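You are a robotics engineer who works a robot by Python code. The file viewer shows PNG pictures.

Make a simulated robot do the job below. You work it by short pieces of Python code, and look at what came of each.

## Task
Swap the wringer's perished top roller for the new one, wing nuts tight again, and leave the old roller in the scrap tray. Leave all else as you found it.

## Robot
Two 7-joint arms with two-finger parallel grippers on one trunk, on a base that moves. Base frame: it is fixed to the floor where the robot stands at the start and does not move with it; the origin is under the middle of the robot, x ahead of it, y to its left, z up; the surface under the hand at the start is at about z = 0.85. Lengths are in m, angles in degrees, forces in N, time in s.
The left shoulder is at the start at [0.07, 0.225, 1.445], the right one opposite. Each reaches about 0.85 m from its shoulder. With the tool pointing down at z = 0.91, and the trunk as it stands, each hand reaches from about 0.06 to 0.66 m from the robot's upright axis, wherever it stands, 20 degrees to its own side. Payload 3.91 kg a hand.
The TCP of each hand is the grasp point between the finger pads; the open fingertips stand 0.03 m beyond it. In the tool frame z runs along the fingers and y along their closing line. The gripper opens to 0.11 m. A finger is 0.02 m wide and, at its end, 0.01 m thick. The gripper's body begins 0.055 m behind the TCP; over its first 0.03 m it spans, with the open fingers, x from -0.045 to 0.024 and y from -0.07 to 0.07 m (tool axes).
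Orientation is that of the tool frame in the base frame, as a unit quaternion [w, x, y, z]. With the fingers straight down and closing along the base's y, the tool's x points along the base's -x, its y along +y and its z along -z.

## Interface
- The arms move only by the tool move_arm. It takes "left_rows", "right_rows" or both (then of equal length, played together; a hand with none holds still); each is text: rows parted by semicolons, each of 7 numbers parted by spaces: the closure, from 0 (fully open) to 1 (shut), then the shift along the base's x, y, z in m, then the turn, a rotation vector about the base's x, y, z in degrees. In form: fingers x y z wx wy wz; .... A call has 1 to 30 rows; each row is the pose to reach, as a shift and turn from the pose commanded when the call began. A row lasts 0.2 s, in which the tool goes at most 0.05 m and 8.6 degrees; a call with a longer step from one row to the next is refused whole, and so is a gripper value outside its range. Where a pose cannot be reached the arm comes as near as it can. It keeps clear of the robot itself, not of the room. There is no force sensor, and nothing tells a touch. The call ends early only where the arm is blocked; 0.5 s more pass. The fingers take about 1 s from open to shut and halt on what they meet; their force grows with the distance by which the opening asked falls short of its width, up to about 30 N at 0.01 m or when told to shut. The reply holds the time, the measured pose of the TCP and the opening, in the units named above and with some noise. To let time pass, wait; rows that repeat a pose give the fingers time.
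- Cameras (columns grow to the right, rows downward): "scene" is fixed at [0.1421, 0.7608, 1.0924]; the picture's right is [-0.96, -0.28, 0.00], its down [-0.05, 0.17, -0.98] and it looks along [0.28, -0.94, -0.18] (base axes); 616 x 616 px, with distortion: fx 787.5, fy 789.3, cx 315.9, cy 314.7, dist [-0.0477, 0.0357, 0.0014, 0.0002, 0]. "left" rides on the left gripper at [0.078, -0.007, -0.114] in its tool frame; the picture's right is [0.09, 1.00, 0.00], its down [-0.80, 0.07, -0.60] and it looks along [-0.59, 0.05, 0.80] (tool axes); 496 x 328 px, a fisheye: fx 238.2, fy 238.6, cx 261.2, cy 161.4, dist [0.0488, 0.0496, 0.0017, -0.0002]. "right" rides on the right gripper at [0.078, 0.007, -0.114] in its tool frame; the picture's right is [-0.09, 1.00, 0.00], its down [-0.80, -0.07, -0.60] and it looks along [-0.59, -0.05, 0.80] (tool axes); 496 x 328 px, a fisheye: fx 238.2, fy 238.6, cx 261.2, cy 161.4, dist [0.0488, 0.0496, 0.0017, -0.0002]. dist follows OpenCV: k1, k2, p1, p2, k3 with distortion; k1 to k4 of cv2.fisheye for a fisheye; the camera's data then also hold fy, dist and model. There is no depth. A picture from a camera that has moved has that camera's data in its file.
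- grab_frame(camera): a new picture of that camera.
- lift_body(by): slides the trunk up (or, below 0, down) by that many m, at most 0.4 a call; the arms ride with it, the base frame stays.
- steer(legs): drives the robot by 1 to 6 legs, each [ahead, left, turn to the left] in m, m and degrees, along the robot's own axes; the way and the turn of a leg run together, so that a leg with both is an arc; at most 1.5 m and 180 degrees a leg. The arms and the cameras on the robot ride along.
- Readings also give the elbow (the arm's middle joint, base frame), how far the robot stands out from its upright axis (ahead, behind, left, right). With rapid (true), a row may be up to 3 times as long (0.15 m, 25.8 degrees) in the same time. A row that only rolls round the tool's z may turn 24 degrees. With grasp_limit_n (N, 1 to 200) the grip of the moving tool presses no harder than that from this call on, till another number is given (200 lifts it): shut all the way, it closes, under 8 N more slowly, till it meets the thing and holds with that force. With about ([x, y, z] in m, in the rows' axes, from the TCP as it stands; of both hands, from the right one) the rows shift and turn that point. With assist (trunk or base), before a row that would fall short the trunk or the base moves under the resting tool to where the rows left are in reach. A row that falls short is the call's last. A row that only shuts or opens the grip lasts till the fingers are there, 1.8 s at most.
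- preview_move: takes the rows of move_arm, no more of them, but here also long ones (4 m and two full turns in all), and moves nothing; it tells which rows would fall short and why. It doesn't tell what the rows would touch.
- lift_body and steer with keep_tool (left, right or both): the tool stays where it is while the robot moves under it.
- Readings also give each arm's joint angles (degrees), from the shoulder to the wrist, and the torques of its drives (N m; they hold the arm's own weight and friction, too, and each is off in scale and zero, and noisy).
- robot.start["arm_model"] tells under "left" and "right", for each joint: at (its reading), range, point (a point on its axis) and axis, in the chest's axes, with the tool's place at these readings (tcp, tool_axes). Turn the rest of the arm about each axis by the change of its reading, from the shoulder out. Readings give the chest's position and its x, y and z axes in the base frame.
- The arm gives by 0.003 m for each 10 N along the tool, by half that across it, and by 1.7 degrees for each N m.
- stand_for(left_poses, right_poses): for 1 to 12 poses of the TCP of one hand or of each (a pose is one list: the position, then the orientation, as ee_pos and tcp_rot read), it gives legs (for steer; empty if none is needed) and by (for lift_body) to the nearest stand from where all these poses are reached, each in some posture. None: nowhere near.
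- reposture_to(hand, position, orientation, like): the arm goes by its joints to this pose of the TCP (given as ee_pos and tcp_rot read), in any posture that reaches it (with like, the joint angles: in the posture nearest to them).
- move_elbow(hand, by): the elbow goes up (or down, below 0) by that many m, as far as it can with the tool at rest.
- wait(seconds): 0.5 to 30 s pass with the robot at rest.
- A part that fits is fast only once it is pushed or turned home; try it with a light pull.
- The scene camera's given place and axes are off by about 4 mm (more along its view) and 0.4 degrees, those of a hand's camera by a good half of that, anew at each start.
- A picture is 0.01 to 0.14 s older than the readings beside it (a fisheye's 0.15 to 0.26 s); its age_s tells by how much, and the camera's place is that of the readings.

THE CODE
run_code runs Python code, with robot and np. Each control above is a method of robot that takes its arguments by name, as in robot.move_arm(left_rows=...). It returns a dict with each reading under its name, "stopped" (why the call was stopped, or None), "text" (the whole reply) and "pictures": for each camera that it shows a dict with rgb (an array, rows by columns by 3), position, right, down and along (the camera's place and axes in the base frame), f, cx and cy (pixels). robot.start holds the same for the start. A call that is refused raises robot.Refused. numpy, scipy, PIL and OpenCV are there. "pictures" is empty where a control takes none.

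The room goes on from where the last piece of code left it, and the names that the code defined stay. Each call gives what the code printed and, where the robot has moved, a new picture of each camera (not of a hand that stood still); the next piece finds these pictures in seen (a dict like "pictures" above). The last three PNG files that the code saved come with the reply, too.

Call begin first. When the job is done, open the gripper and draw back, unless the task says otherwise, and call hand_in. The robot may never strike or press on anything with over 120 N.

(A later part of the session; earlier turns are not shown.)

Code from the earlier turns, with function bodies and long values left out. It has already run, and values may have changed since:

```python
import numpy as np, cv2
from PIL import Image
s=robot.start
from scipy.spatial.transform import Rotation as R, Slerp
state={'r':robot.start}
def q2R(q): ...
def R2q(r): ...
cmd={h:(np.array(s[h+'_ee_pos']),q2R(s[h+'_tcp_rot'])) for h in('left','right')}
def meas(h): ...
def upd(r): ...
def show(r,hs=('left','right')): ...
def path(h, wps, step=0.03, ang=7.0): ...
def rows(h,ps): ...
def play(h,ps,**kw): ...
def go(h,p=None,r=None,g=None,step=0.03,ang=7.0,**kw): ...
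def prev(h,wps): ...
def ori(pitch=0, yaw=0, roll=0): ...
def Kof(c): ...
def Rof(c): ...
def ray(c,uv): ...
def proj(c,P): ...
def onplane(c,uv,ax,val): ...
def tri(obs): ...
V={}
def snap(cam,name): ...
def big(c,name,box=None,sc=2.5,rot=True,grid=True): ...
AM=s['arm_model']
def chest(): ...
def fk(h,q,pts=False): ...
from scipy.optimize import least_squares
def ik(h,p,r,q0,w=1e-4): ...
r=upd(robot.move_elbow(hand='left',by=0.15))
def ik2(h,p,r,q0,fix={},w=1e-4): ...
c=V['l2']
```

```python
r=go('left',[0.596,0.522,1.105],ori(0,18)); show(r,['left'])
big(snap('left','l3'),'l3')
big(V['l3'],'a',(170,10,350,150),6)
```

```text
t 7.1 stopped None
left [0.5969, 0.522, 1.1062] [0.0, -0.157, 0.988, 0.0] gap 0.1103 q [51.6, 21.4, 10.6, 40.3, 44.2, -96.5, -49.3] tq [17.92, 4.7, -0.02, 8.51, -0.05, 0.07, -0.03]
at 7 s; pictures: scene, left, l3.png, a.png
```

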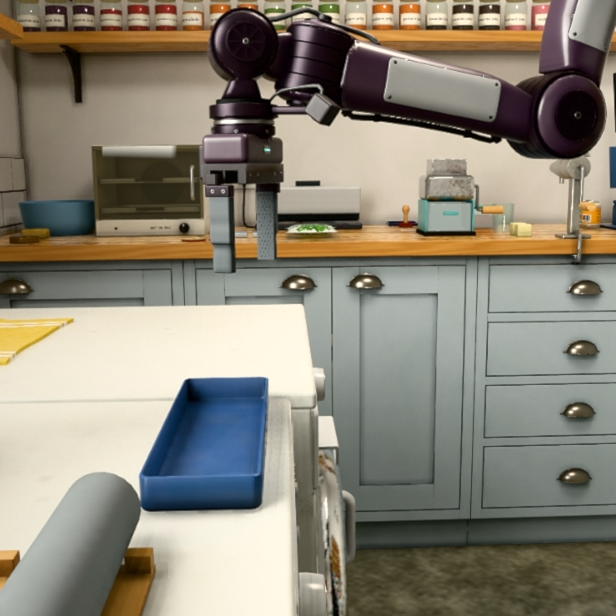

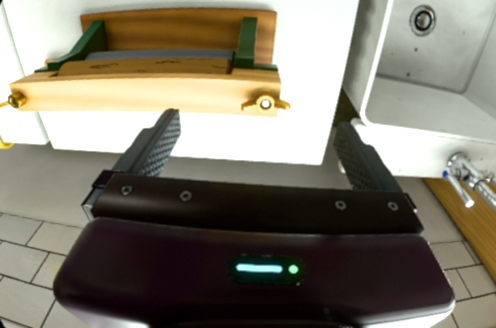

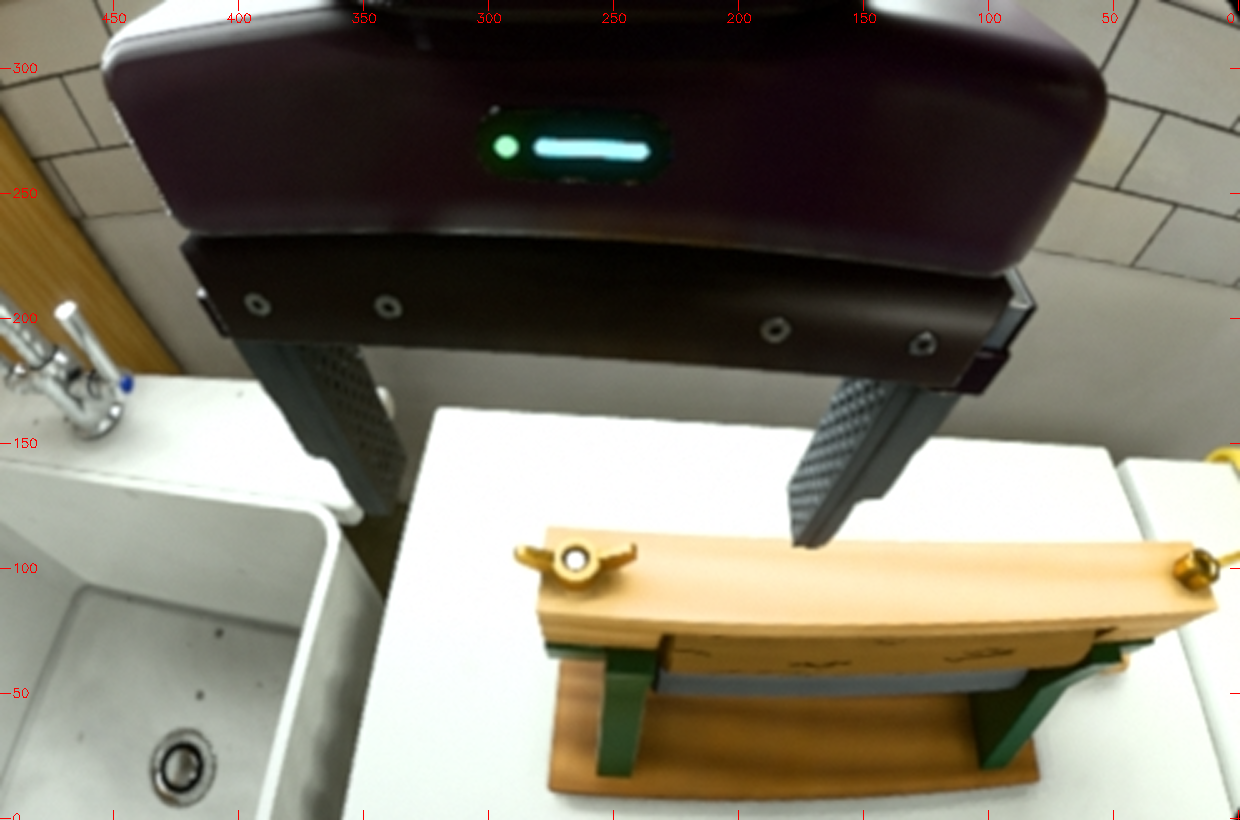

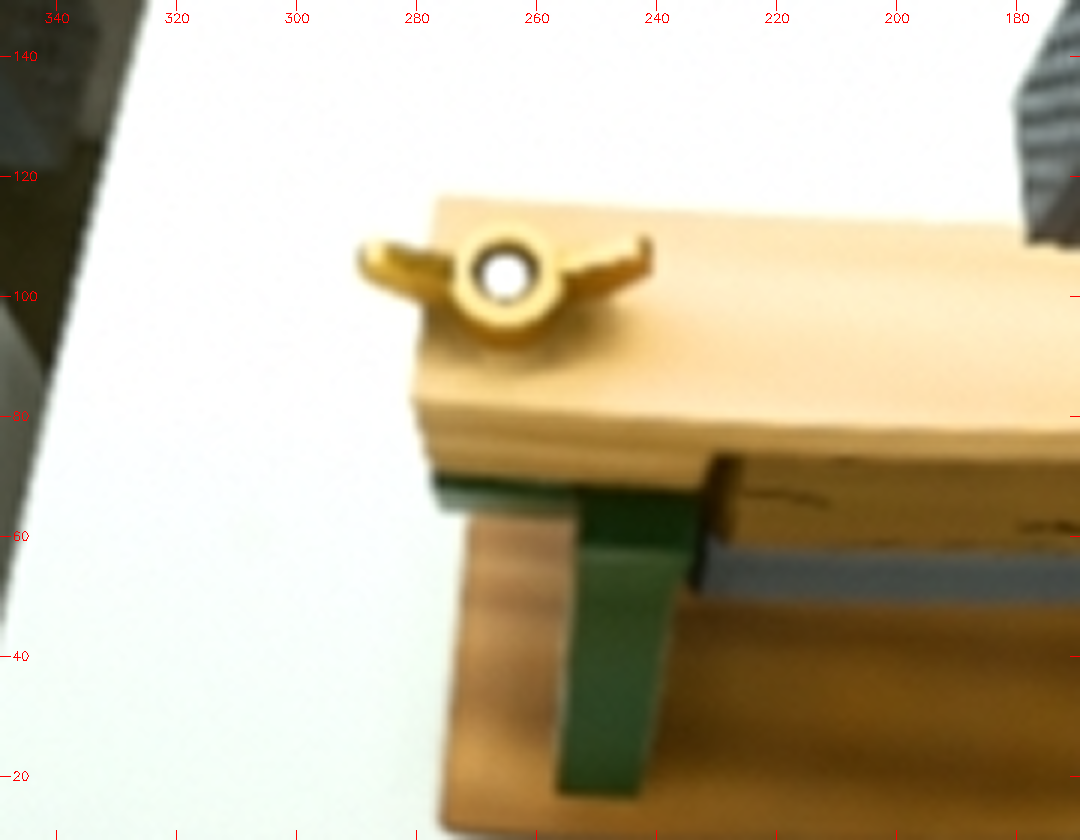

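```python
POSE={}
def snap(cam,name):
    r=robot.grab_frame(camera=cam); V[name]=r['pictures'][cam]
    if cam+'_ee_pos' in r: POSE[name]=(np.array(r[cam+'_ee_pos']),q2R(r[cam+'_tcp_rot']))
    return V[name]
def tile(items,name,half=30,sc=5,ncol=4):
    # items: (cam, centre pixel or 3D point, label)
    ims=[]
    for c,P,lab in items:
        uv=np.array(P,float) if len(P)==2 else proj(c,P)
        x0,y0=int(round(uv[0]))-half,int(round(uv[1]))-half
        pad=np.pad(c['rgb'],((300,300),(300,300),(0,0)))
        o=cv2.resize(pad[y0+300:y0+300+2*half,x0+300:x0+300+2*half],None,fx=sc,fy=sc,interpolation=cv2.INTER_CUBIC)
        x,y=int((uv[0]-x0+.5)*sc),int((uv[1]-y0+.5)*sc)
        cv2.circle(o,(x,y),1,(255,0,0),-1)
        o=np.ascontiguousarray(o[::-1,::-1]); cv2.putText(o,lab,(3,14),0,0.5,(255,0,0),1); ims.append(o)
    while len(ims)%ncol: ims.append(np.zeros_like(ims[0]))
    Image.fromarray(np.vstack([np.hstack(ims[i:i+ncol]) for i in range(0,len(ims),ncol)])).save(name+'.png')
P,e=tri([(V['l2'],(352,98.5)),(V['l3'],(265,104))]); print(P,e)
names=[]
for yw in (63,108,153,108,18,-27,-72,-117):
    r=go('left',None,ori(0,yw),ang=15); show(r,['left'])
    robot.wait(seconds=0.5)
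    n='cL%d'%len(names); snap('left',n); names.append(n)
tile([(V[n],P,n) for n in names],'a',half=35,sc=4.5)
print(robot.grab_frame(camera='left').keys())
```

```text
[0.59711434 0.52474344 1.03012469] [array([ 0.4, -0.2]), array([-0.6,  0.4])]
t 8.8 stopped None
left [0.5938, 0.521, 1.1061] [0.0, -0.522, 0.853, 0.001] gap 0.1103 q [58.6, 20.3, 10.9, 29.8, 61.8, -90.9, -21.8] tq [19.47, 4.72, -0.91, 8.06, -0.09, -0.04, 0.02]
t 10.4 stopped None
left [0.5943, 0.5214, 1.107] [0.003, 0.811, -0.586, 0.001] gap 0.1103 q [65.9, 19.7, 17.6, 19.5, 68.0, -81.2, 15.6] tq [19.83, 4.0, -1.55, 7.71, -0.1, 0.09, -0.02]
t 11.9 stopped None
left [0.5938, 0.5213, 1.1069] [0.001, 0.973, -0.232, -0.001] gap 0.1103 q [68.8, 19.7, 21.5, 15.7, 70.4, -76.0, 57.4] tq [19.79, 2.83, -1.15, 8.32, -0.05, 0.09, -0.06]
t 13.4 stopped None
left [0.5925, 0.5222, 1.1054] [0.0, 0.808, -0.589, -0.002] gap 0.1103 q [62.9, 19.6, 14.6, 23.8, 67.2, -85.0, 16.8] tq [19.62, 3.26, -0.85, 8.51, 0.05, -0.05, -0.04]
t 16.0 stopped None
left [0.5945, 0.5208, 1.1049] [0.001, -0.155, 0.988, -0.001] gap 0.1103 q [52.9, 21.1, 10.0, 38.2, 51.0, -95.6, -55.8] tq [18.32, 4.66, 0.18, 8.65, 0.05, 0.07, 0.02]
t 18.2 stopped None
left [0.5942, 0.521, 1.1046] [0.0, 0.234, 0.972, -0.001] gap 0.1103 q [47.1, 21.6, 13.5, 46.8, 29.9, -98.3, -81.7] tq [18.53, 5.58, 0.13, 8.65, -0.09, 0.1, 0.01]
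t 19.6 stopped None
left [0.5942, 0.5211, 1.1045] [0.0, 0.588, 0.809, -0.001] gap 0.1103 q [44.7, 21.6, 19.1, 50.5, 6.7, -99.0, -107.3] tq [16.98, 6.49, 0.22, 9.22, 0.09, 0.01, 0.03]
t 21.1 stopped None
left [0.5934, 0.521, 1.1044] [-0.001, 0.854, 0.521, -0.001] gap 0.1103 q [45.0, 22.2, 24.0, 49.7, -17.0, -99.0, -132.6] tq [17.69, 6.95, 0.28, 8.86, 0.11, -0.02, -0.01]
dict_keys(['stopped', 'text', 'taken', 'pictures'])
at 22 s; pictures: scene, left, a.png
```

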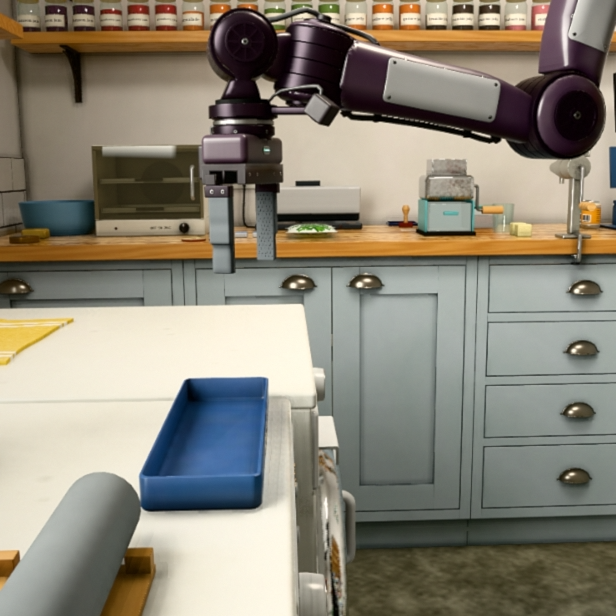

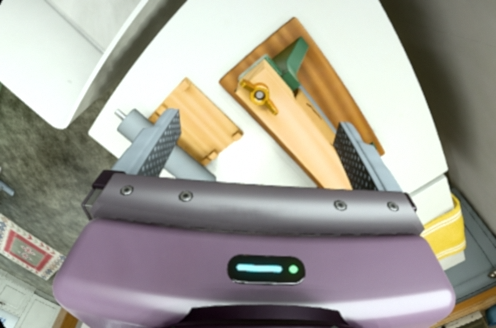

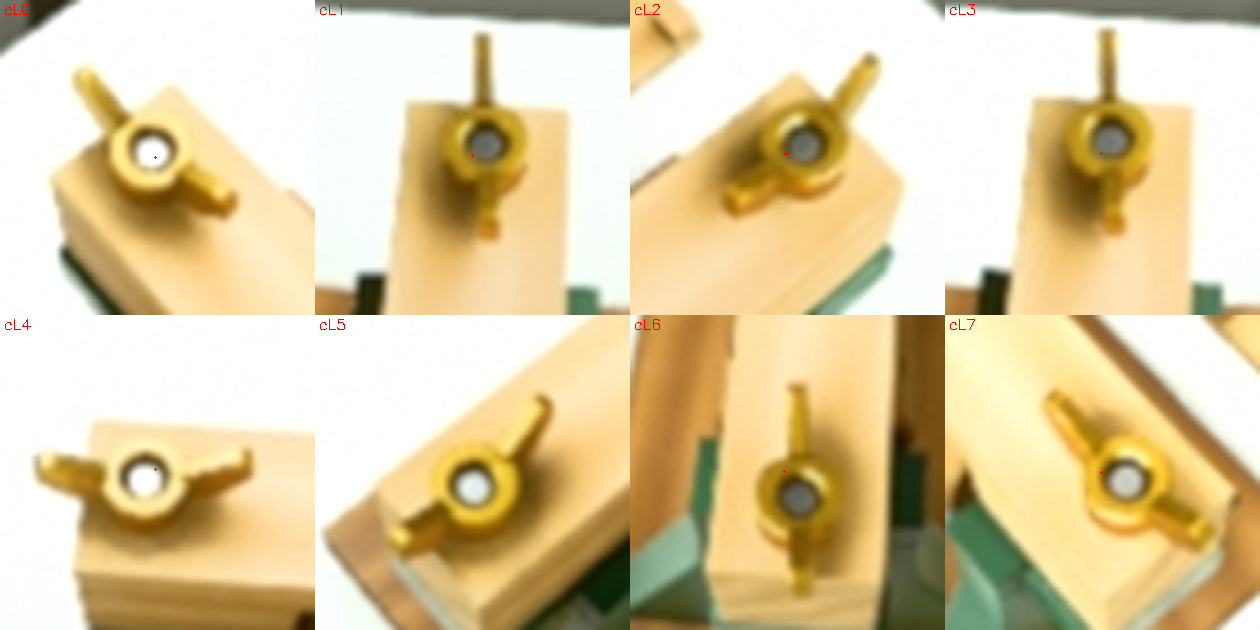

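```python
def warp(c,C,ax1,ax2,w,h,res):
    # picture of the plane through C; ax1 to the right, ax2 downward
    xs=(np.arange(int(w/res))-(int(w/res)-1)/2)*res; ys=(np.arange(int(h/res))-(int(h/res)-1)/2)*res
    X,Y=np.meshgrid(xs,ys); Pw=np.array(C)+X[...,None]*np.array(ax1)+Y[...,None]*np.array(ax2)
    uv=proj(c,Pw.reshape(-1,3)).reshape(len(ys),len(xs),2).astype(np.float32)
    return cv2.remap(c['rgb'],uv[...,0],uv[...,1],cv2.INTER_CUBIC)
def studpix(c,uv0,rad=6):
    x0,y0=int(round(uv0[0]))-12,int(round(uv0[1]))-12; sc=8
    o=cv2.resize(c['rgb'][y0:y0+25,x0:x0+25],None,fx=sc,fy=sc,interpolation=cv2.INTER_CUBIC).astype(float)
    b=o[...,2]; sat=(o.max(2)-o.min(2))/(o.max(2)+1)
    m=(sat<0.3).astype(np.uint8)
    n,lab,st,cen=cv2.connectedComponentsWithStats(m)
    i=1+np.argmin([np.hypot(*(cen[k]-100))+(1000 if st[k,4]<500 else 0) for k in range(1,n)])
    core=cv2.erode((lab==i).astype(np.uint8),np.ones((17,17),np.uint8))>0
    lv=np.median(b[core]); m2=((b>lv*0.6)&(cv2.dilate((lab==i).astype(np.uint8),np.ones((9,9),np.uint8))>0))
    yy,xx=np.nonzero(m2)
    return np.array([x0+(xx.mean()+.5)/sc-.5,y0+(yy.mean()+.5)/sc-.5]),np.sqrt(m2.sum()/np.pi)/sc
obs=[]
for n in ['l3']+names:
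    uv,rd=studpix(V[n],proj(V[n],P)); obs.append((n,uv)); print(n,np.round(uv,2),round(rd,2),np.round(V[n]['position'],4))
Ps,e=tri([(V[n],uv) for n,uv in obs]); print(Ps,e)
tile([(V[n],uv,n) for n,uv in obs[1:]],'a',half=15,sc=10)
```

```text
l3 [265.29 103.08] 3.74 [0.525  0.4908 1.2207]
cL0 [259.68 108.28] 3.54 [0.5644 0.4488 1.2201]
cL1 [254.44 105.99] 3.15 [0.6259 0.4511 1.2201]
cL2 [251.67 101.72] 3.23 [0.6662 0.4919 1.2191]
cL3 [253.69 106.  ] 3.23 [0.6239 0.4501 1.2193]
cL4 [264.14 105.1 ] 3.89 [0.5209 0.4914 1.218 ]
cL5 [266.24 101.05] 3.33 [0.5214 0.5506 1.2181]
cL6 [263.82  96.49] 3.15 [0.5623 0.5952 1.2191]
cL7 [259.17  94.47] 3.35 [0.6217 0.5931 1.2191]
[0.59573308 0.52716449 1.0272697 ] [array([ 2.3, -0.3]), array([ 1.7, -0.2]), array([ 3.6, -0.3]), array([ 2.3, -0.5]), array([ 2.5, -0.9]), array([0.9, 1.3]), array([2.9, 0.5]), array([3., 2.]), array([ 2.9, -1.1])]
at 22 s; pictures: a.png
```

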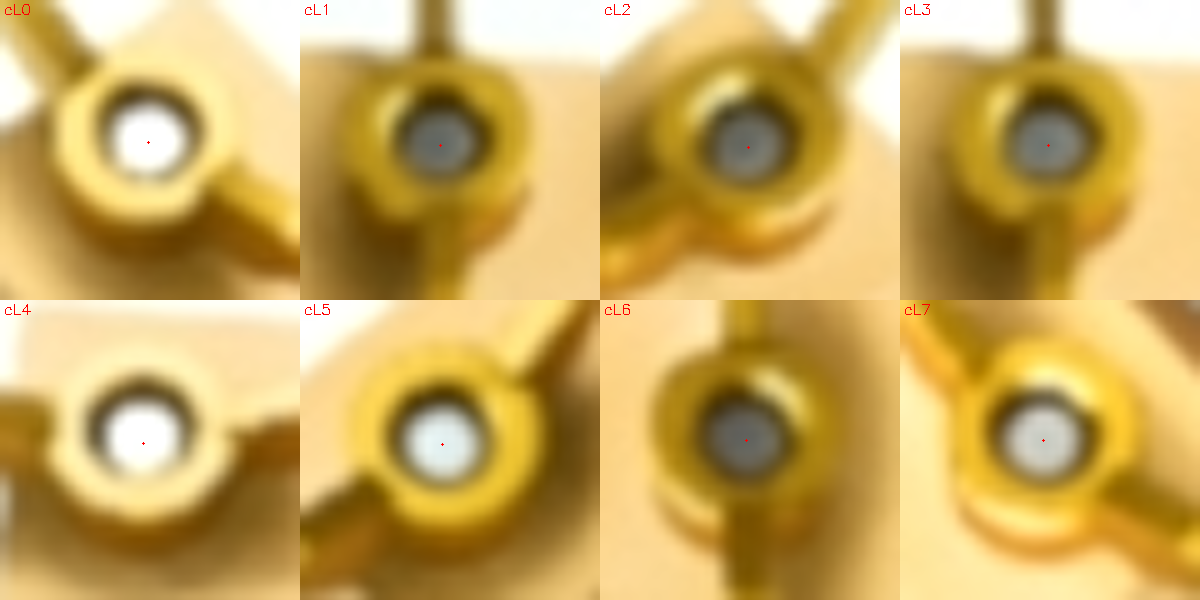

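```python
A=[];B=[];J=[]
for i in range(10):
    r=robot.wait(seconds=0.5); A.append(r['left_ee_pos']+list(np.degrees((q2R(r['left_tcp_rot'])*cmd['left'][1].inv()).as_rotvec()))); J.append(r['left_joint angles']+r['left_joint torques']+r['chest position'])
    c=robot.grab_frame(camera='left')['pictures']['left']; B.append(np.r_[c['position'],c['along'],studpix(c,(259,94.5))[0]])
np.set_printoptions(precision=4,suppress=True,linewidth=170)
A=np.array(A);B=np.array(B);J=np.array(J)
print(A,A.std(0));print(B,B.std(0));print(J.mean(0),J.std(0))
print(r['text'])
```

```text
[[ 0.5935  0.5211  1.1049 -0.0221  0.2554  0.2451]
 [ 0.5935  0.5211  1.1048 -0.0221  0.2554  0.2451]
 [ 0.5935  0.5211  1.1048 -0.0221  0.2554  0.2451]
 [ 0.5935  0.5211  1.1048 -0.0221  0.2554  0.2451]
 [ 0.5935  0.5211  1.1048 -0.0221  0.2554  0.2451]
 [ 0.5935  0.5211  1.1048 -0.0221  0.2554  0.2451]
 [ 0.5935  0.5211  1.1048 -0.0221  0.2554  0.2451]
 [ 0.5935  0.5211  1.1048 -0.0221  0.2554  0.2451]
 [ 0.5935  0.5211  1.1048 -0.0221  0.2554  0.2451]
 [ 0.5935  0.5211  1.1048 -0.0221  0.2554  0.2451]] [0. 0. 0. 0. 0. 0.]
[[  0.6217   0.593    1.2191  -0.2221  -0.5523  -0.8035 259.0233  94.291 ]
 [  0.6217   0.5929   1.2191  -0.2222  -0.5523  -0.8034 259.0725  94.1926]
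 [  0.6217   0.593    1.219   -0.2223  -0.5523  -0.8035 259.0969  94.2204]
 [  0.6217   0.593    1.2191  -0.2222  -0.5523  -0.8035 259.1033  94.2394]
 [  0.6217   0.593    1.2191  -0.2222  -0.5523  -0.8035 259.0887  94.2279]
 [  0.6217   0.593    1.2191  -0.2222  -0.5523  -0.8035 259.0869  94.2324]
 [  0.6217   0.593    1.2191  -0.2222  -0.5523  -0.8035 259.0783  94.2524]
 [  0.6217   0.593    1.2191  -0.2222  -0.5523  -0.8035 259.0865  94.2285]
 [  0.6217   0.593    1.2191  -0.2222  -0.5523  -0.8035 259.088   94.2317]
 [  0.6217   0.593    1.2191  -0.2222  -0.5523  -0.8035 259.0904  94.2313]] [0.     0.     0.     0.     0.     0.     0.021  0.0237]
[  45.       22.2      24.1      49.7     -16.8     -99.     -132.4      17.38      6.656    -0.091     8.884    -0.012     0.021    -0.028     0.0052    0.0034
    1.4441] [0.     0.     0.     0.     0.     0.     0.     0.1089 0.0946 0.0722 0.0848 0.0248 0.017  0.0125 0.     0.     0.    ]
t: 26.7
left_ee_pos: [0.5935, 0.5211, 1.1048]
left_tcp_rot: [-0.001, 0.851, 0.524, -0.002]
left_finger_gap: 0.1103
left_joint angles: [45.0, 22.2, 24.1, 49.7, -16.8, -99.0, -132.4]
left_joint torques: [17.66, 6.79, -0.04, 8.77, -0.02, 0.01, -0.05]
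left_elbow: [0.2761, 0.3441, 1.2654]
right_ee_pos: [0.4441, -0.002, 1.0264]
right_tcp_rot: [0.0, 0.0, 1.0, -0.002]
right_finger_gap: 0.1101
right_joint angles: [9.9, -4.6, -32.5, 92.9, 6.1, -103.6, 26.8]
right_joint torques: [6.56, -5.85, 0.28, 6.5, 0.13, -0.14, -0.03]
right_elbow: [0.1377, -0.1905, 1.154]
trunk travel left (down, up): [-0.94, 0.0]
robot x, y, heading: [0.0002, -0.0045, 0.2]
stands out: [0.661, 0.265, 0.62, 0.283]
chest position: [0.0052, 0.0034, 1.4441]
chest axes: [[1.0, 0.0, -0.004], [0.0, 1.0, -0.0019], [0.004, 0.0019, 1.0]]
at 27 s; pictures: scene
```

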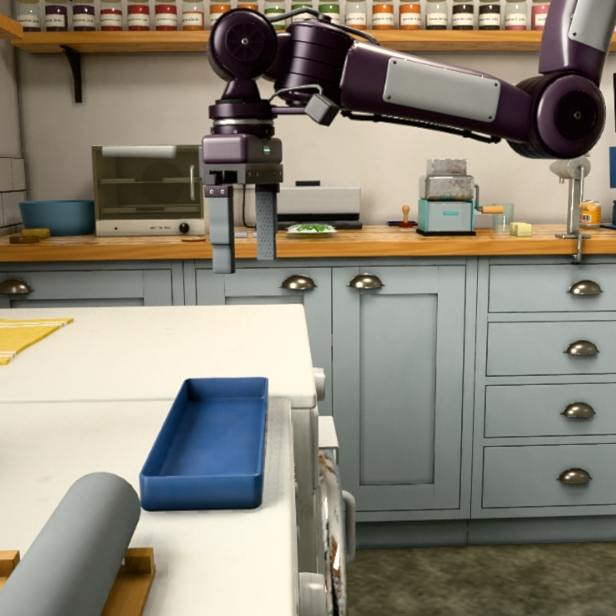

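```python
r=go('left',None,ori(0,-72),ang=15)
r=go('left',None,None,g=0.82); upd(robot.wait(seconds=0.7)); show(state['r'],['left'])
c=snap('left','f20')
def toolpt(h,p):
    a,b=meas(h); return a+b.apply(p)
def overlay(c,name,pts,box,sc=8,lines=()):
    x0,y0,x1,y1=box
    o=cv2.resize(c['rgb'][y0:y1,x0:x1],None,fx=sc,fy=sc,interpolation=cv2.INTER_CUBIC)
    f=lambda P:tuple(np.round((proj(c,P)-[x0,y0]+.5)*sc-.5).astype(int).tolist())
    for P in pts: cv2.circle(o,f(P),2,(255,0,0),-1)
    for a,b in lines:
        a=np.array(a);b=np.array(b)
        for i in range(12): cv2.line(o,f(a+(b-a)*i/12),f(a+(b-a)*(i+1)/12),(255,0,0),1)
    hh,ww=o.shape[:2]; o=np.ascontiguousarray(o[::-1,::-1]); st=50 if sc<3 else (20 if sc<7 else 10)
    for u in range(-(-x0//st)*st,x1,st):
        x=ww-1-int((u-x0+.5)*sc); cv2.line(o,(x,0),(x,10),(0,0,255),1); cv2.line(o,(x,hh-10),(x,hh),(0,0,255),1); cv2.putText(o,str(u),(x-12,22),0,0.42,(0,0,255),1)
    for v in range(-(-y0//st)*st,y1,st):
        y=hh-1-int((v-y0+.5)*sc); cv2.line(o,(0,y),(10,y),(0,0,255),1); cv2.line(o,(ww-10,y),(ww,y),(0,0,255),1); cv2.putText(o,str(v),(12,y+4),0,0.42,(0,0,255),1)
    Image.fromarray(o).save(name+'.png')
g=state['r']['left_finger_gap']/2
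pts=[toolpt('left',[x,y,z]) for x in(-.01,.01) for y in(-g,g) for z in(0.03,0,-0.02)]
overlay(c,'a',pts,(200,80,320,200))
```

```text
t 30.3 stopped None
left [0.5945, 0.5232, 1.105] [-0.001, 0.588, 0.809, -0.001] gap 0.0199 q [44.9, 21.8, 19.8, 50.2, 3.0, -99.0, -104.1] tq [17.43, 6.49, 0.01, 8.92, 0.0, 0.02, -0.01]
at 30 s; pictures: scene, left, a.png
```

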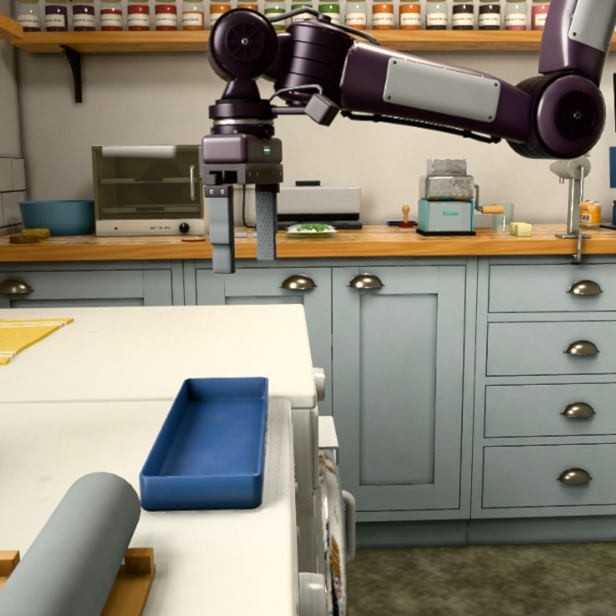

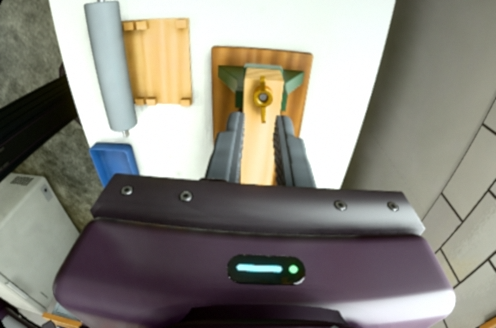

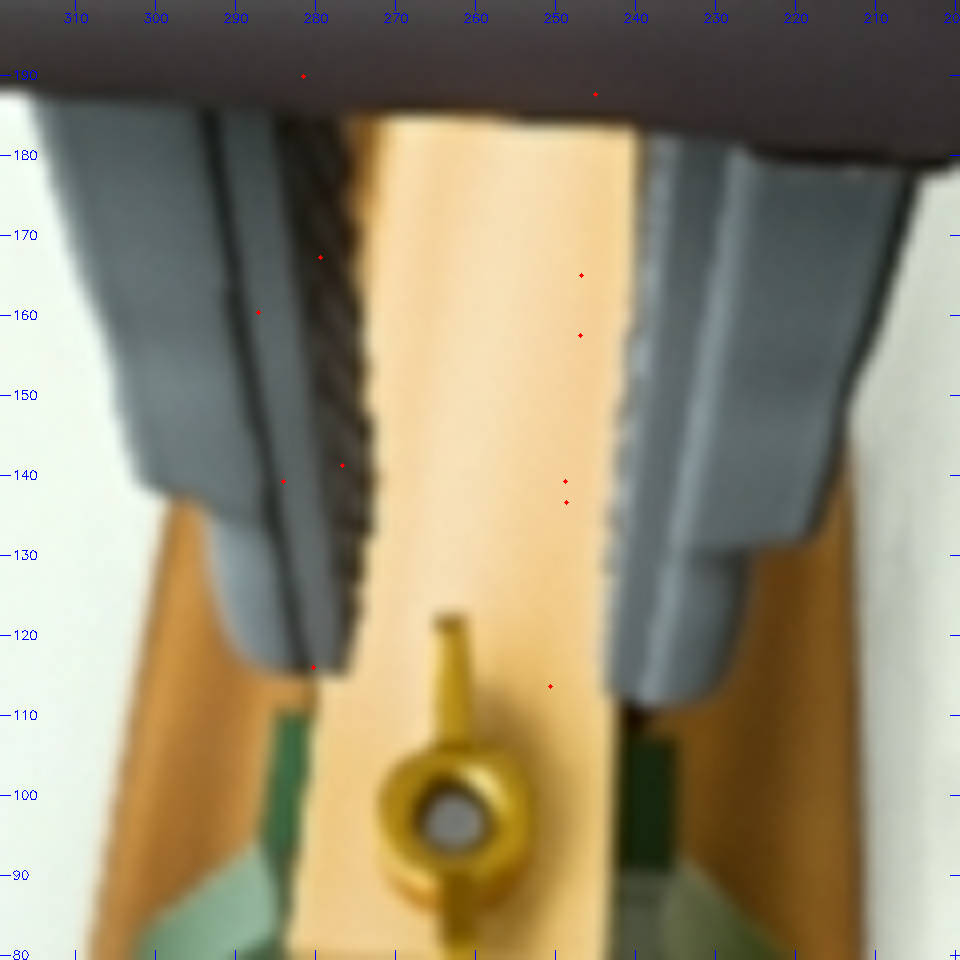

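```python
r=go('left',None,None,g=0.5); upd(robot.wait(seconds=0.7)); c=snap('left','f55'); g=state['r']['left_finger_gap']/2; print(g*2)
pts=[toolpt('left',[x,y,z]) for x in(-.01,.01) for y in(-g,g) for z in(0.03,0,-0.02)]
overlay(c,'a',pts,(180,90,350,200),7)
r=go('left',None,None,g=0.0); upd(robot.wait(seconds=0.7)); c=snap('left','f110'); g=state['r']['left_finger_gap']/2; print(g*2)
pts=[toolpt('left',[x,y,z]) for x in(-.01,.01) for y in(-g,g) for z in(0.03,0,-0.02)]
overlay(c,'b',pts,(100,90,420,220),4)
r=go('left',None,None,g=1.0); upd(robot.wait(seconds=0.7)); c=snap('left','f0'); g=state['r']['left_finger_gap']/2; print(g*2)
pts=[toolpt('left',[x,y,z]) for x in(-.01,.01) for y in(-g,g) for z in(0.03,0,-0.02)]
overlay(c,'c',pts,(200,80,320,200),8)
r=go('left',None,None,g=0.0)
```

```text
0.0548
0.1097
0.0004
at 38 s; pictures: scene, left, a.png, b.png, c.png
```

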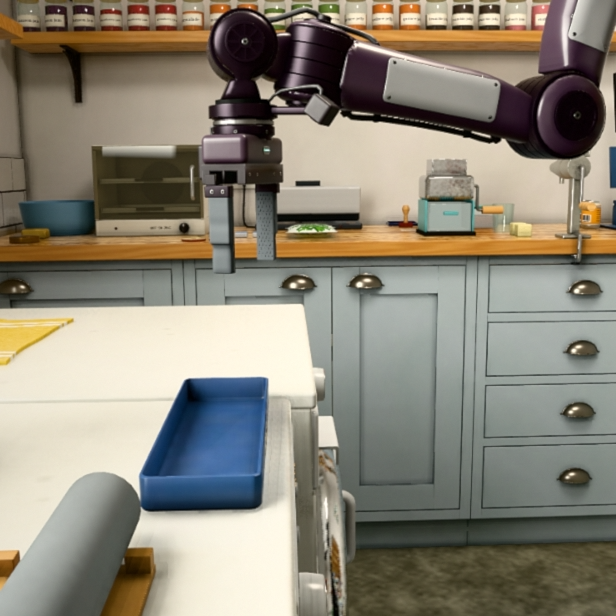

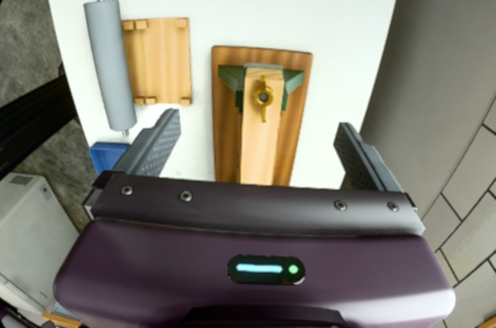

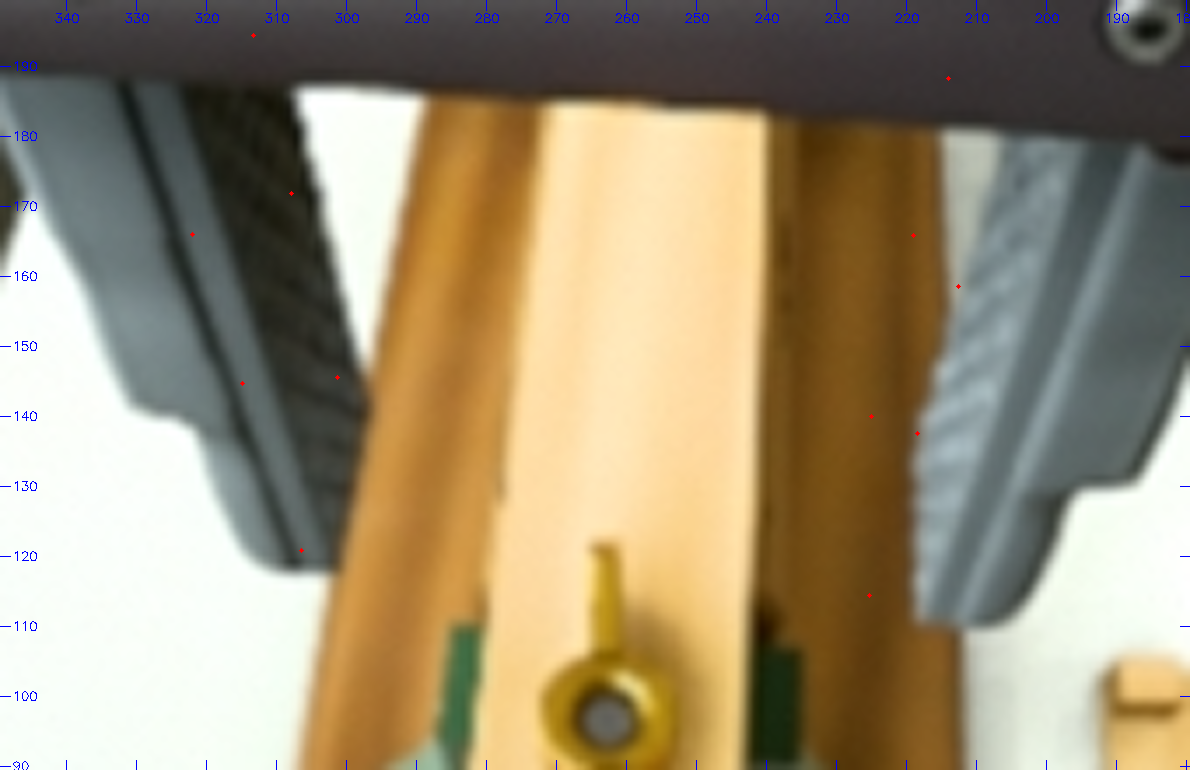

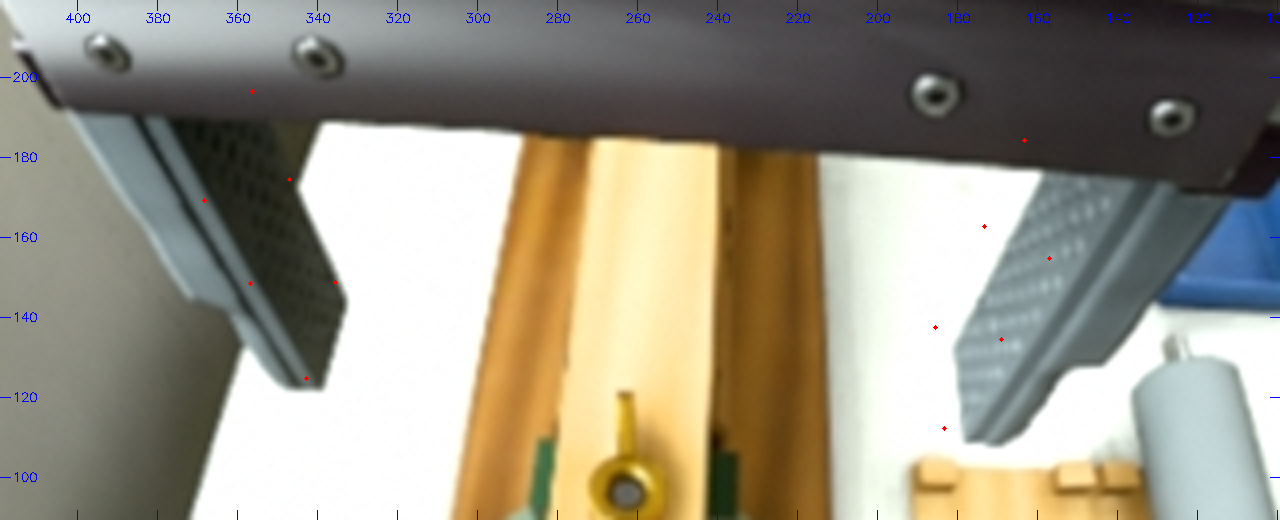

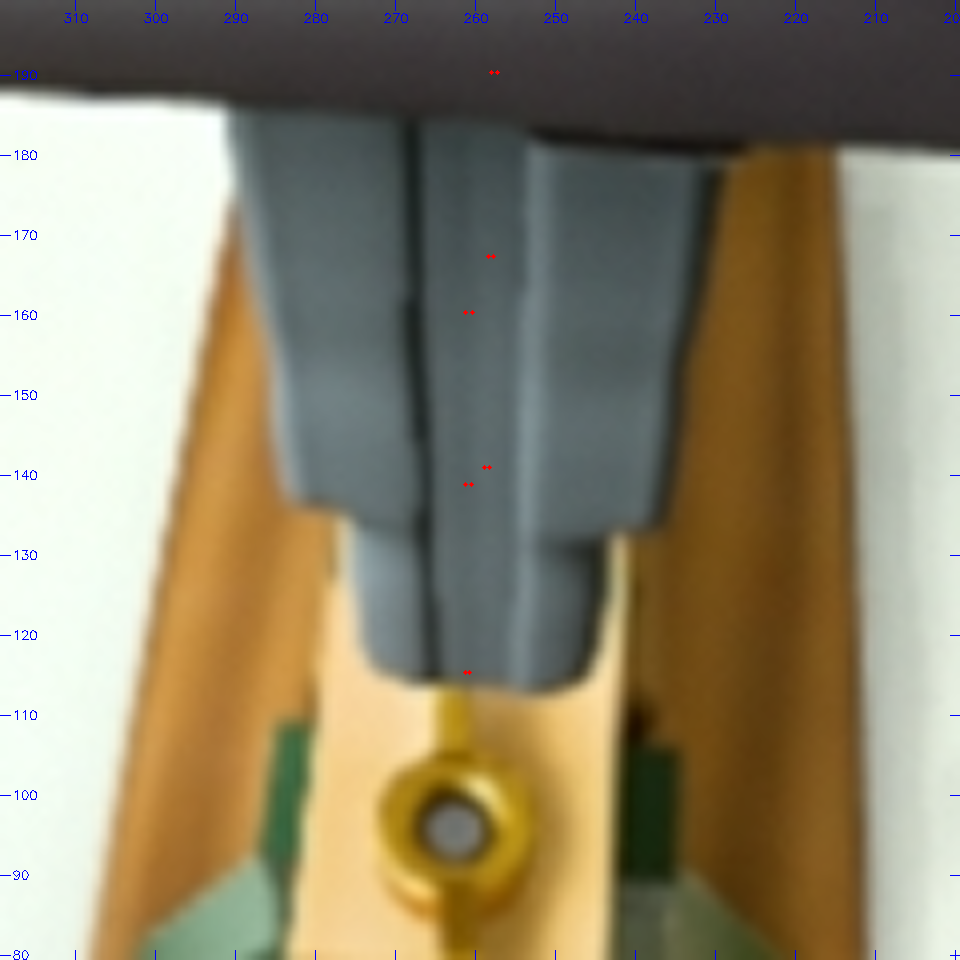

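```python
for n in ['f20','f55','f110','f0']:
    c=V[n]; uv=studpix(c,(262.5,96.5))[0]; print(n,c['position'],c['along'],c['right'],uv,onplane(c,uv,2,1.0273))
p0=cmd['left'][0].copy()
for d in [(0,0,0),(0,0,0),(0.002,0,0),(0,0,0),(0,0.002,0),(0,0,0),(0,0,0)]:
    r=go('left',p0+d); a,b=meas('left'); c1=r['pictures']['left']
    r=upd(robot.wait(seconds=0.7)); a2,b2=meas('left')
    c=snap('left','t'); uv=studpix(c,(262.5,96.5))[0]
    print(d,a-p0,a2-p0,b.inv().apply(c1['position']-a),b2.inv().apply(c['position']-a2),b2.inv().apply(c['along']),uv,onplane(c,uv,2,1.0273))
```

```text
f20 [0.5622 0.5948 1.2195] [ 0.2307 -0.5489 -0.8034] [ 0.921   0.3896 -0.0018] [262.623  96.615] [0.5918 0.527  1.0273]
f55 [0.5624 0.5949 1.22  ] [ 0.2298 -0.5497 -0.8031] [ 0.9209  0.3897 -0.0032] [262.5779  96.4106] [0.5918 0.5269 1.0273]
f110 [0.5634 0.5947 1.2196] [ 0.2307 -0.5495 -0.803 ] [ 0.921   0.3895 -0.0021] [262.6687  95.8865] [0.5928 0.5274 1.0273]
f0 [0.5643 0.5954 1.218 ] [ 0.2329 -0.5538 -0.7994] [ 0.9206  0.3906 -0.0024] [262.544   95.6024] [0.5938 0.5276 1.0273]
Traceback (most recent call last):
  File "code18", line 6, in <module>
    r=go('left',p0+d); a,b=meas('left'); c1=r['pictures']['left']
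                                            ~~~~~~~~~~~~~^^^^^^^^
KeyError: 'left'
at 38 s; pictures: scene
```

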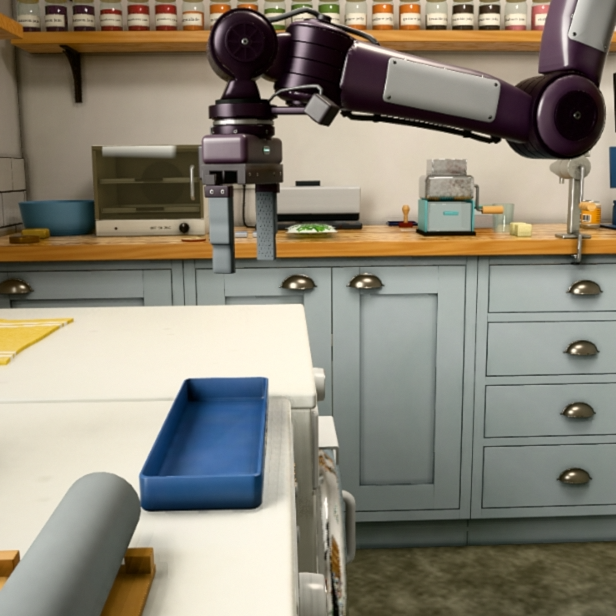

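```python
for d in [(0,0,0),(0,0,0),(0,0,0),(0.002,0,0),(0,0,0),(0,0.002,0),(0,0,0),(0,0,0),(0,0,0)]:
    r=go('left',p0+d); a,b=meas('left')
    r=upd(robot.wait(seconds=0.7)); a2,b2=meas('left')
    c=snap('left','t'); uv=studpix(c,(262.5,96.5))[0]
    print(d,a-p0,a2-p0,b2.inv().apply(c['position']-a2),b2.inv().apply(c['along']),uv,onplane(c,uv,2,1.0273),fk('left',r['left_joint angles'])[0]-p0)
```

```text
(0, 0, 0) [-0.0023  0.0005  0.0009] [-0.0023  0.0005  0.0008] [ 0.0777 -0.0064 -0.1133] [-0.5935  0.0519  0.8032] [262.4936  96.3706] [0.5933 0.527  1.0273] [-0.0053 -0.0003  0.0028]
(0, 0, 0) [-0.0023  0.0005  0.0008] [-0.0022  0.0005  0.0008] [ 0.0777 -0.0065 -0.1133] [-0.5935  0.0519  0.8032] [262.4405  96.2985] [0.5933 0.527  1.0273] [-0.0053 -0.0003  0.0028]
(0, 0, 0) [-0.0022  0.0005  0.0008] [-0.0023  0.0005  0.0008] [ 0.0777 -0.0064 -0.1133] [-0.5935  0.0519  0.8032] [262.4825  96.3168] [0.5933 0.527  1.0273] [-0.0053 -0.0003  0.0028]
(0.002, 0, 0) [ 0.001  -0.001   0.0002] [ 0.0011 -0.001   0.0006] [ 0.0785 -0.0068 -0.1136] [-0.5943  0.0505  0.8027] [259.9393  94.7266] [0.5934 0.5264 1.0273] [-0.0027 -0.0003  0.003 ]
(0, 0, 0) [-0.0015  0.0006  0.001 ] [-0.0011  0.0003  0.0003] [ 0.0776 -0.0079 -0.114 ] [-0.5946  0.0512  0.8024] [262.3433  95.8827] [0.5929 0.5263 1.0273] [-0.0053 -0.0003  0.0028]
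(0, 0.002, 0) [-0.0011  0.0014  0.0001] [-0.0011  0.0014  0.0001] [ 0.0789 -0.0067 -0.1144] [-0.5941  0.0498  0.8029] [261.9801  98.2519] [0.594  0.5269 1.0273] [-0.0056  0.0018  0.0026]
(0, 0, 0) [ 0.0001 -0.0015  0.0007] [ 0.0001 -0.0016  0.0002] [ 0.0796 -0.0073 -0.1139] [-0.5925  0.0496  0.804 ] [262.4522  95.7155] [0.5935 0.5271 1.0273] [-0.0052 -0.0004  0.0028]
(0, 0, 0) [ 0.0001 -0.0016  0.0002] [ 0.0001 -0.0015  0.0003] [ 0.0795 -0.0073 -0.1139] [-0.5926  0.0498  0.804 ] [262.4046  95.7021] [0.5936 0.5271 1.0273] [-0.0052 -0.0004  0.0028]
(0, 0, 0) [ 0.0001 -0.0015  0.0003] [ 0.0001 -0.0015  0.0003] [ 0.0795 -0.0073 -0.1139] [-0.5925  0.0498  0.804 ] [262.409   95.7147] [0.5936 0.5271 1.0273] [-0.0053 -0.0004  0.0028]
at 48 s; pictures: scene
```

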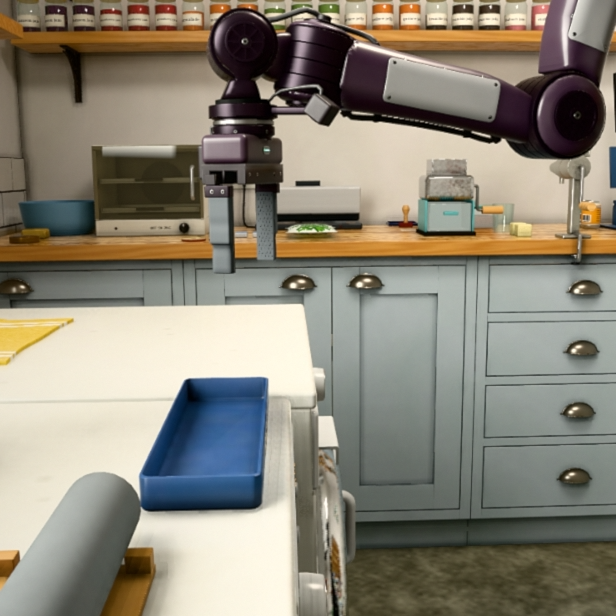

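```python
pH=np.array([0.596,0.522,1.105])
CP={'l0':('left',np.array(s['left_ee_pos']),q2R(s['left_tcp_rot'])),'l1':('left',np.array([0.45,0.40,1.10]),ori(30)),'l2':('left',np.array([0.53,0.38,1.17]),ori(30,15)),'l3':('left',pH,ori(0,18))}
for n,yw in zip(names,(63,108,153,108,18,-27,-72,-117)): CP[n]=('left',pH,ori(0,yw))
for n in ['f20','f55','f110','f0']: CP[n]=('left',pH,ori(0,-72))
RAW={}
def snap(cam,name,settle=0.6):
    if settle: upd(robot.wait(seconds=settle))
    r=robot.grab_frame(camera=cam); V[name]=r['pictures'][cam]
    if cam!='scene':
        CP[name]=(cam,cmd[cam][0].copy(),cmd[cam][1]); RAW[name]=dict(V[name]); recam(name)
    return V[name]
HE={}
def recam(name):
    h,p,r=CP[name]
    if h not in HE: return
    c=V[name]; t,Rc=HE[h]; M=r.as_matrix()@Rc
    c['position']=p+r.apply(t); c['right'],c['down'],c['along']=M.T
for n in CP: RAW[n]=dict(V[n])
namesB=[]
r=go('left',[0.597,0.526,1.075])
for yw in (-72,-117,-27,18,63,108,153,198):
    r=go('left',None,ori(0,yw),ang=15)
    n='cM%d'%len(namesB); snap('left',n); namesB.append(n); print(yw,state['r']['left_joint angles'],meas('left')[0]-cmd['left'][0])
tile([(V[n],Ps,n) for n in namesB],'a',half=35,sc=4.5)
```

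```text
-72 [45.0, 21.9, 20.4, 45.3, 2.0, -94.1, -103.5] [-0.002  -0.0009  0.0011]
-117 [46.1, 24.1, 23.1, 42.2, -22.0, -93.1, -127.9] [-0.0012 -0.0007  0.0008]
-27 [47.6, 21.1, 16.9, 41.9, 23.6, -92.9, -77.4] [-0.0006 -0.0006  0.0015]
18 [53.1, 20.1, 15.2, 34.1, 44.2, -89.3, -51.3] [-0.0014 -0.0011  0.0012]
63 [60.7, 19.6, 18.8, 23.0, 56.1, -81.4, -18.8] [-0.0015  0.0001  0.0002]
108 [64.7, 19.8, 22.3, 17.3, 59.7, -76.1, 21.8] [-0.0015  0.0005  0.0006]
153 [66.5, 20.0, 23.8, 14.7, 61.2, -73.7, 65.0] [-0.0018 -0.0014  0.0003]
198 [64.8, 19.7, 23.0, 17.0, 60.0, -75.1, 111.5] [-0.0025  0.0006  0.    ]
at 64 s; pictures: scene, left, a.png
```

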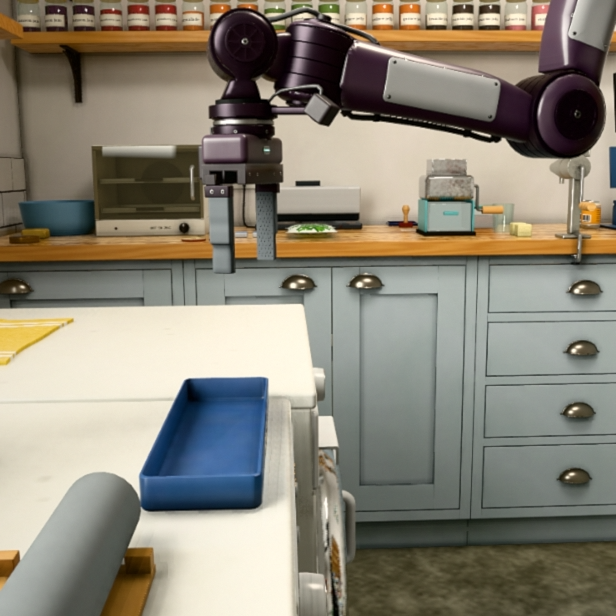

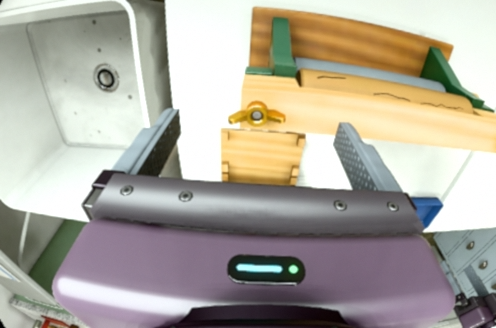

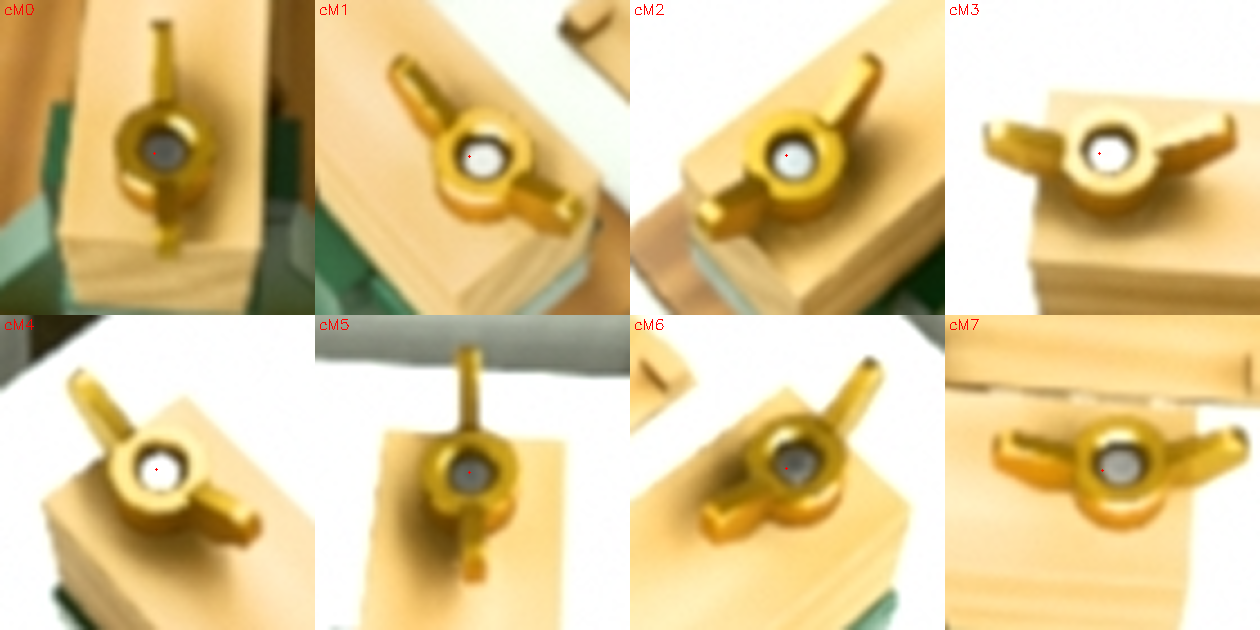

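```python
obsL=[(n,uv) for n,uv in obs]+[('f20',np.array([262.62,96.6]))]
for n in namesB:
    uv,rd=studpix(V[n],proj(V[n],Ps)+[-2.3,0]); obsL.append((n,uv))
def orth(al,ri):
    al=np.array(al,float); al/=np.linalg.norm(al); ri=np.array(ri,float); ri-=al*(al@ri); ri/=np.linalg.norm(ri); return np.array([ri,np.cross(al,ri),al]).T
t0=np.array([0.0785,-0.007,-0.1138]); Rc0=orth([-0.5935,0.0508,0.803],[0.0865,0.9962,0.0005])
base=dict(V['l3'])
def mkcam(p,r,t,Rc):
    c=dict(base); M=r.as_matrix()@Rc; c['position']=p+r.apply(t); c['right'],c['down'],c['along']=M.T; return c
fing=[(0.0548,1,1,(301.3,117.7)),(0.0548,1,-1,(218.6,110.3)),(0.0548,-1,1,(296.5,141)),(0.0548,-1,-1,(219.2,134.5)),
(0.1097,1,1,(338.5,122.0)),(0.1097,1,-1,(178.3,109)),(0.1097,-1,1,(332.5,143.5)),(0.1097,-1,-1,(180.5,131.5)),(0.0199,1,1,(276.3,115)),(0.0199,1,-1,(243.6,112))]
def res(x,det=False):
    t=t0+x[:3]; Rc=R.from_rotvec(x[3:6]).as_matrix()@Rc0; S=x[6:9]
    e1=np.array([proj(mkcam(CP[n][1],CP[n][2],t,Rc),S)-uv for n,uv in obsL])
    ct=mkcam(np.zeros(3),R.identity(),t,Rc)
    e2=np.array([proj(ct,[sx*x[9],sy*(g/2+x[10]),x[11]])-uv for g,sx,sy,uv in fing])
    if det: return e1,e2,t,Rc
    return np.r_[e1.ravel()/0.7,e2.ravel()/0.6,x[:3]/0.003,x[3:6]/0.005,(x[9]-0.01)/0.001,x[10]/0.0005,(x[11]-0.03)/0.0007]
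o=least_squares(res,np.r_[np.zeros(6),Ps,0.01,0,0.03],x_scale=1e-3)
print(o.x[:3]*1000,np.degrees(o.x[3:6]),o.x[6:])
e1,e2,t,Rc=res(o.x,True)
for (n,uv),e in zip(obsL,e1): print(n,uv,e)
print(e2)
print(np.sqrt(np.diag(np.linalg.inv(o.jac.T@o.jac))))
```

```text
[-1.5684  1.4286 -1.8187] [-0.1335  0.1585 -0.3047] [0.5974 0.5278 1.0292 0.0092 0.0007 0.0301]
l3 [265.2947 103.0839] [-0.7339  1.6829]
cL0 [259.6753 108.2829] [ 0.3468 -1.0662]
cL1 [254.442  105.9935] [0.4862 0.0292]
cL2 [251.6674 101.7153] [0.5129 0.127 ]
cL3 [253.688 105.997] [1.2401 0.0257]
cL4 [264.1442 105.103 ] [ 0.4166 -0.3362]
cL5 [266.2383 101.0541] [-0.3075 -1.0239]
cL6 [263.8159  96.4928] [-0.5689 -0.756 ]
cL7 [259.1742  94.4725] [-1.14   0.009]
f20 [262.62  96.6 ] [ 0.627  -0.8632]
cM0 [259.7815 113.6494] [0.4556 0.585 ]
cM1 [258.1122 114.8397] [ 0.3074 -1.0091]
cM2 [260.1645 114.6656] [1.0384 1.0119]
cM3 [261.0928 116.8098] [-0.3359  0.4947]
cM4 [259.9359 118.177 ] [-0.7644 -0.0095]
cM5 [257.9019 117.6625] [-0.5321  0.1087]
cM6 [255.2832 115.9043] [1.1128 0.4382]
cM7 [256.5218 114.6189] [0.3044 0.0892]
[[-0.3443 -0.2184]
 [-0.5063  0.405 ]
 [-0.0983 -0.5107]
 [-1.0449 -0.0615]
 [ 0.282  -0.3652]
 [ 0.3182 -0.4193]
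 [-0.1192  0.2564]
 [ 0.3287  0.5552]
 [-0.7277  0.0642]
 [ 0.3986  0.4791]]
[0.0008 0.0007 0.0011 0.0035 0.0042 0.0031 0.0001 0.0001 0.0009 0.0002 0.0002 0.0007]
at 64 s; pictures: none, as the robot has not moved
```

```python
HE['left']=(t,Rc); SL=o.x[6:9].copy()
for n in CP:
    if n!='l0': recam(n)
overlay(V['cM3'],'a',[SL],(215,70,305,140),12)
overlay(V['cM7'],'b',[SL],(215,70,305,140),12)
overlay(V['cM0'],'c',[SL],(215,65,305,150),11)
```

```text
at 64 s; pictures: a.png, b.png, c.png
```

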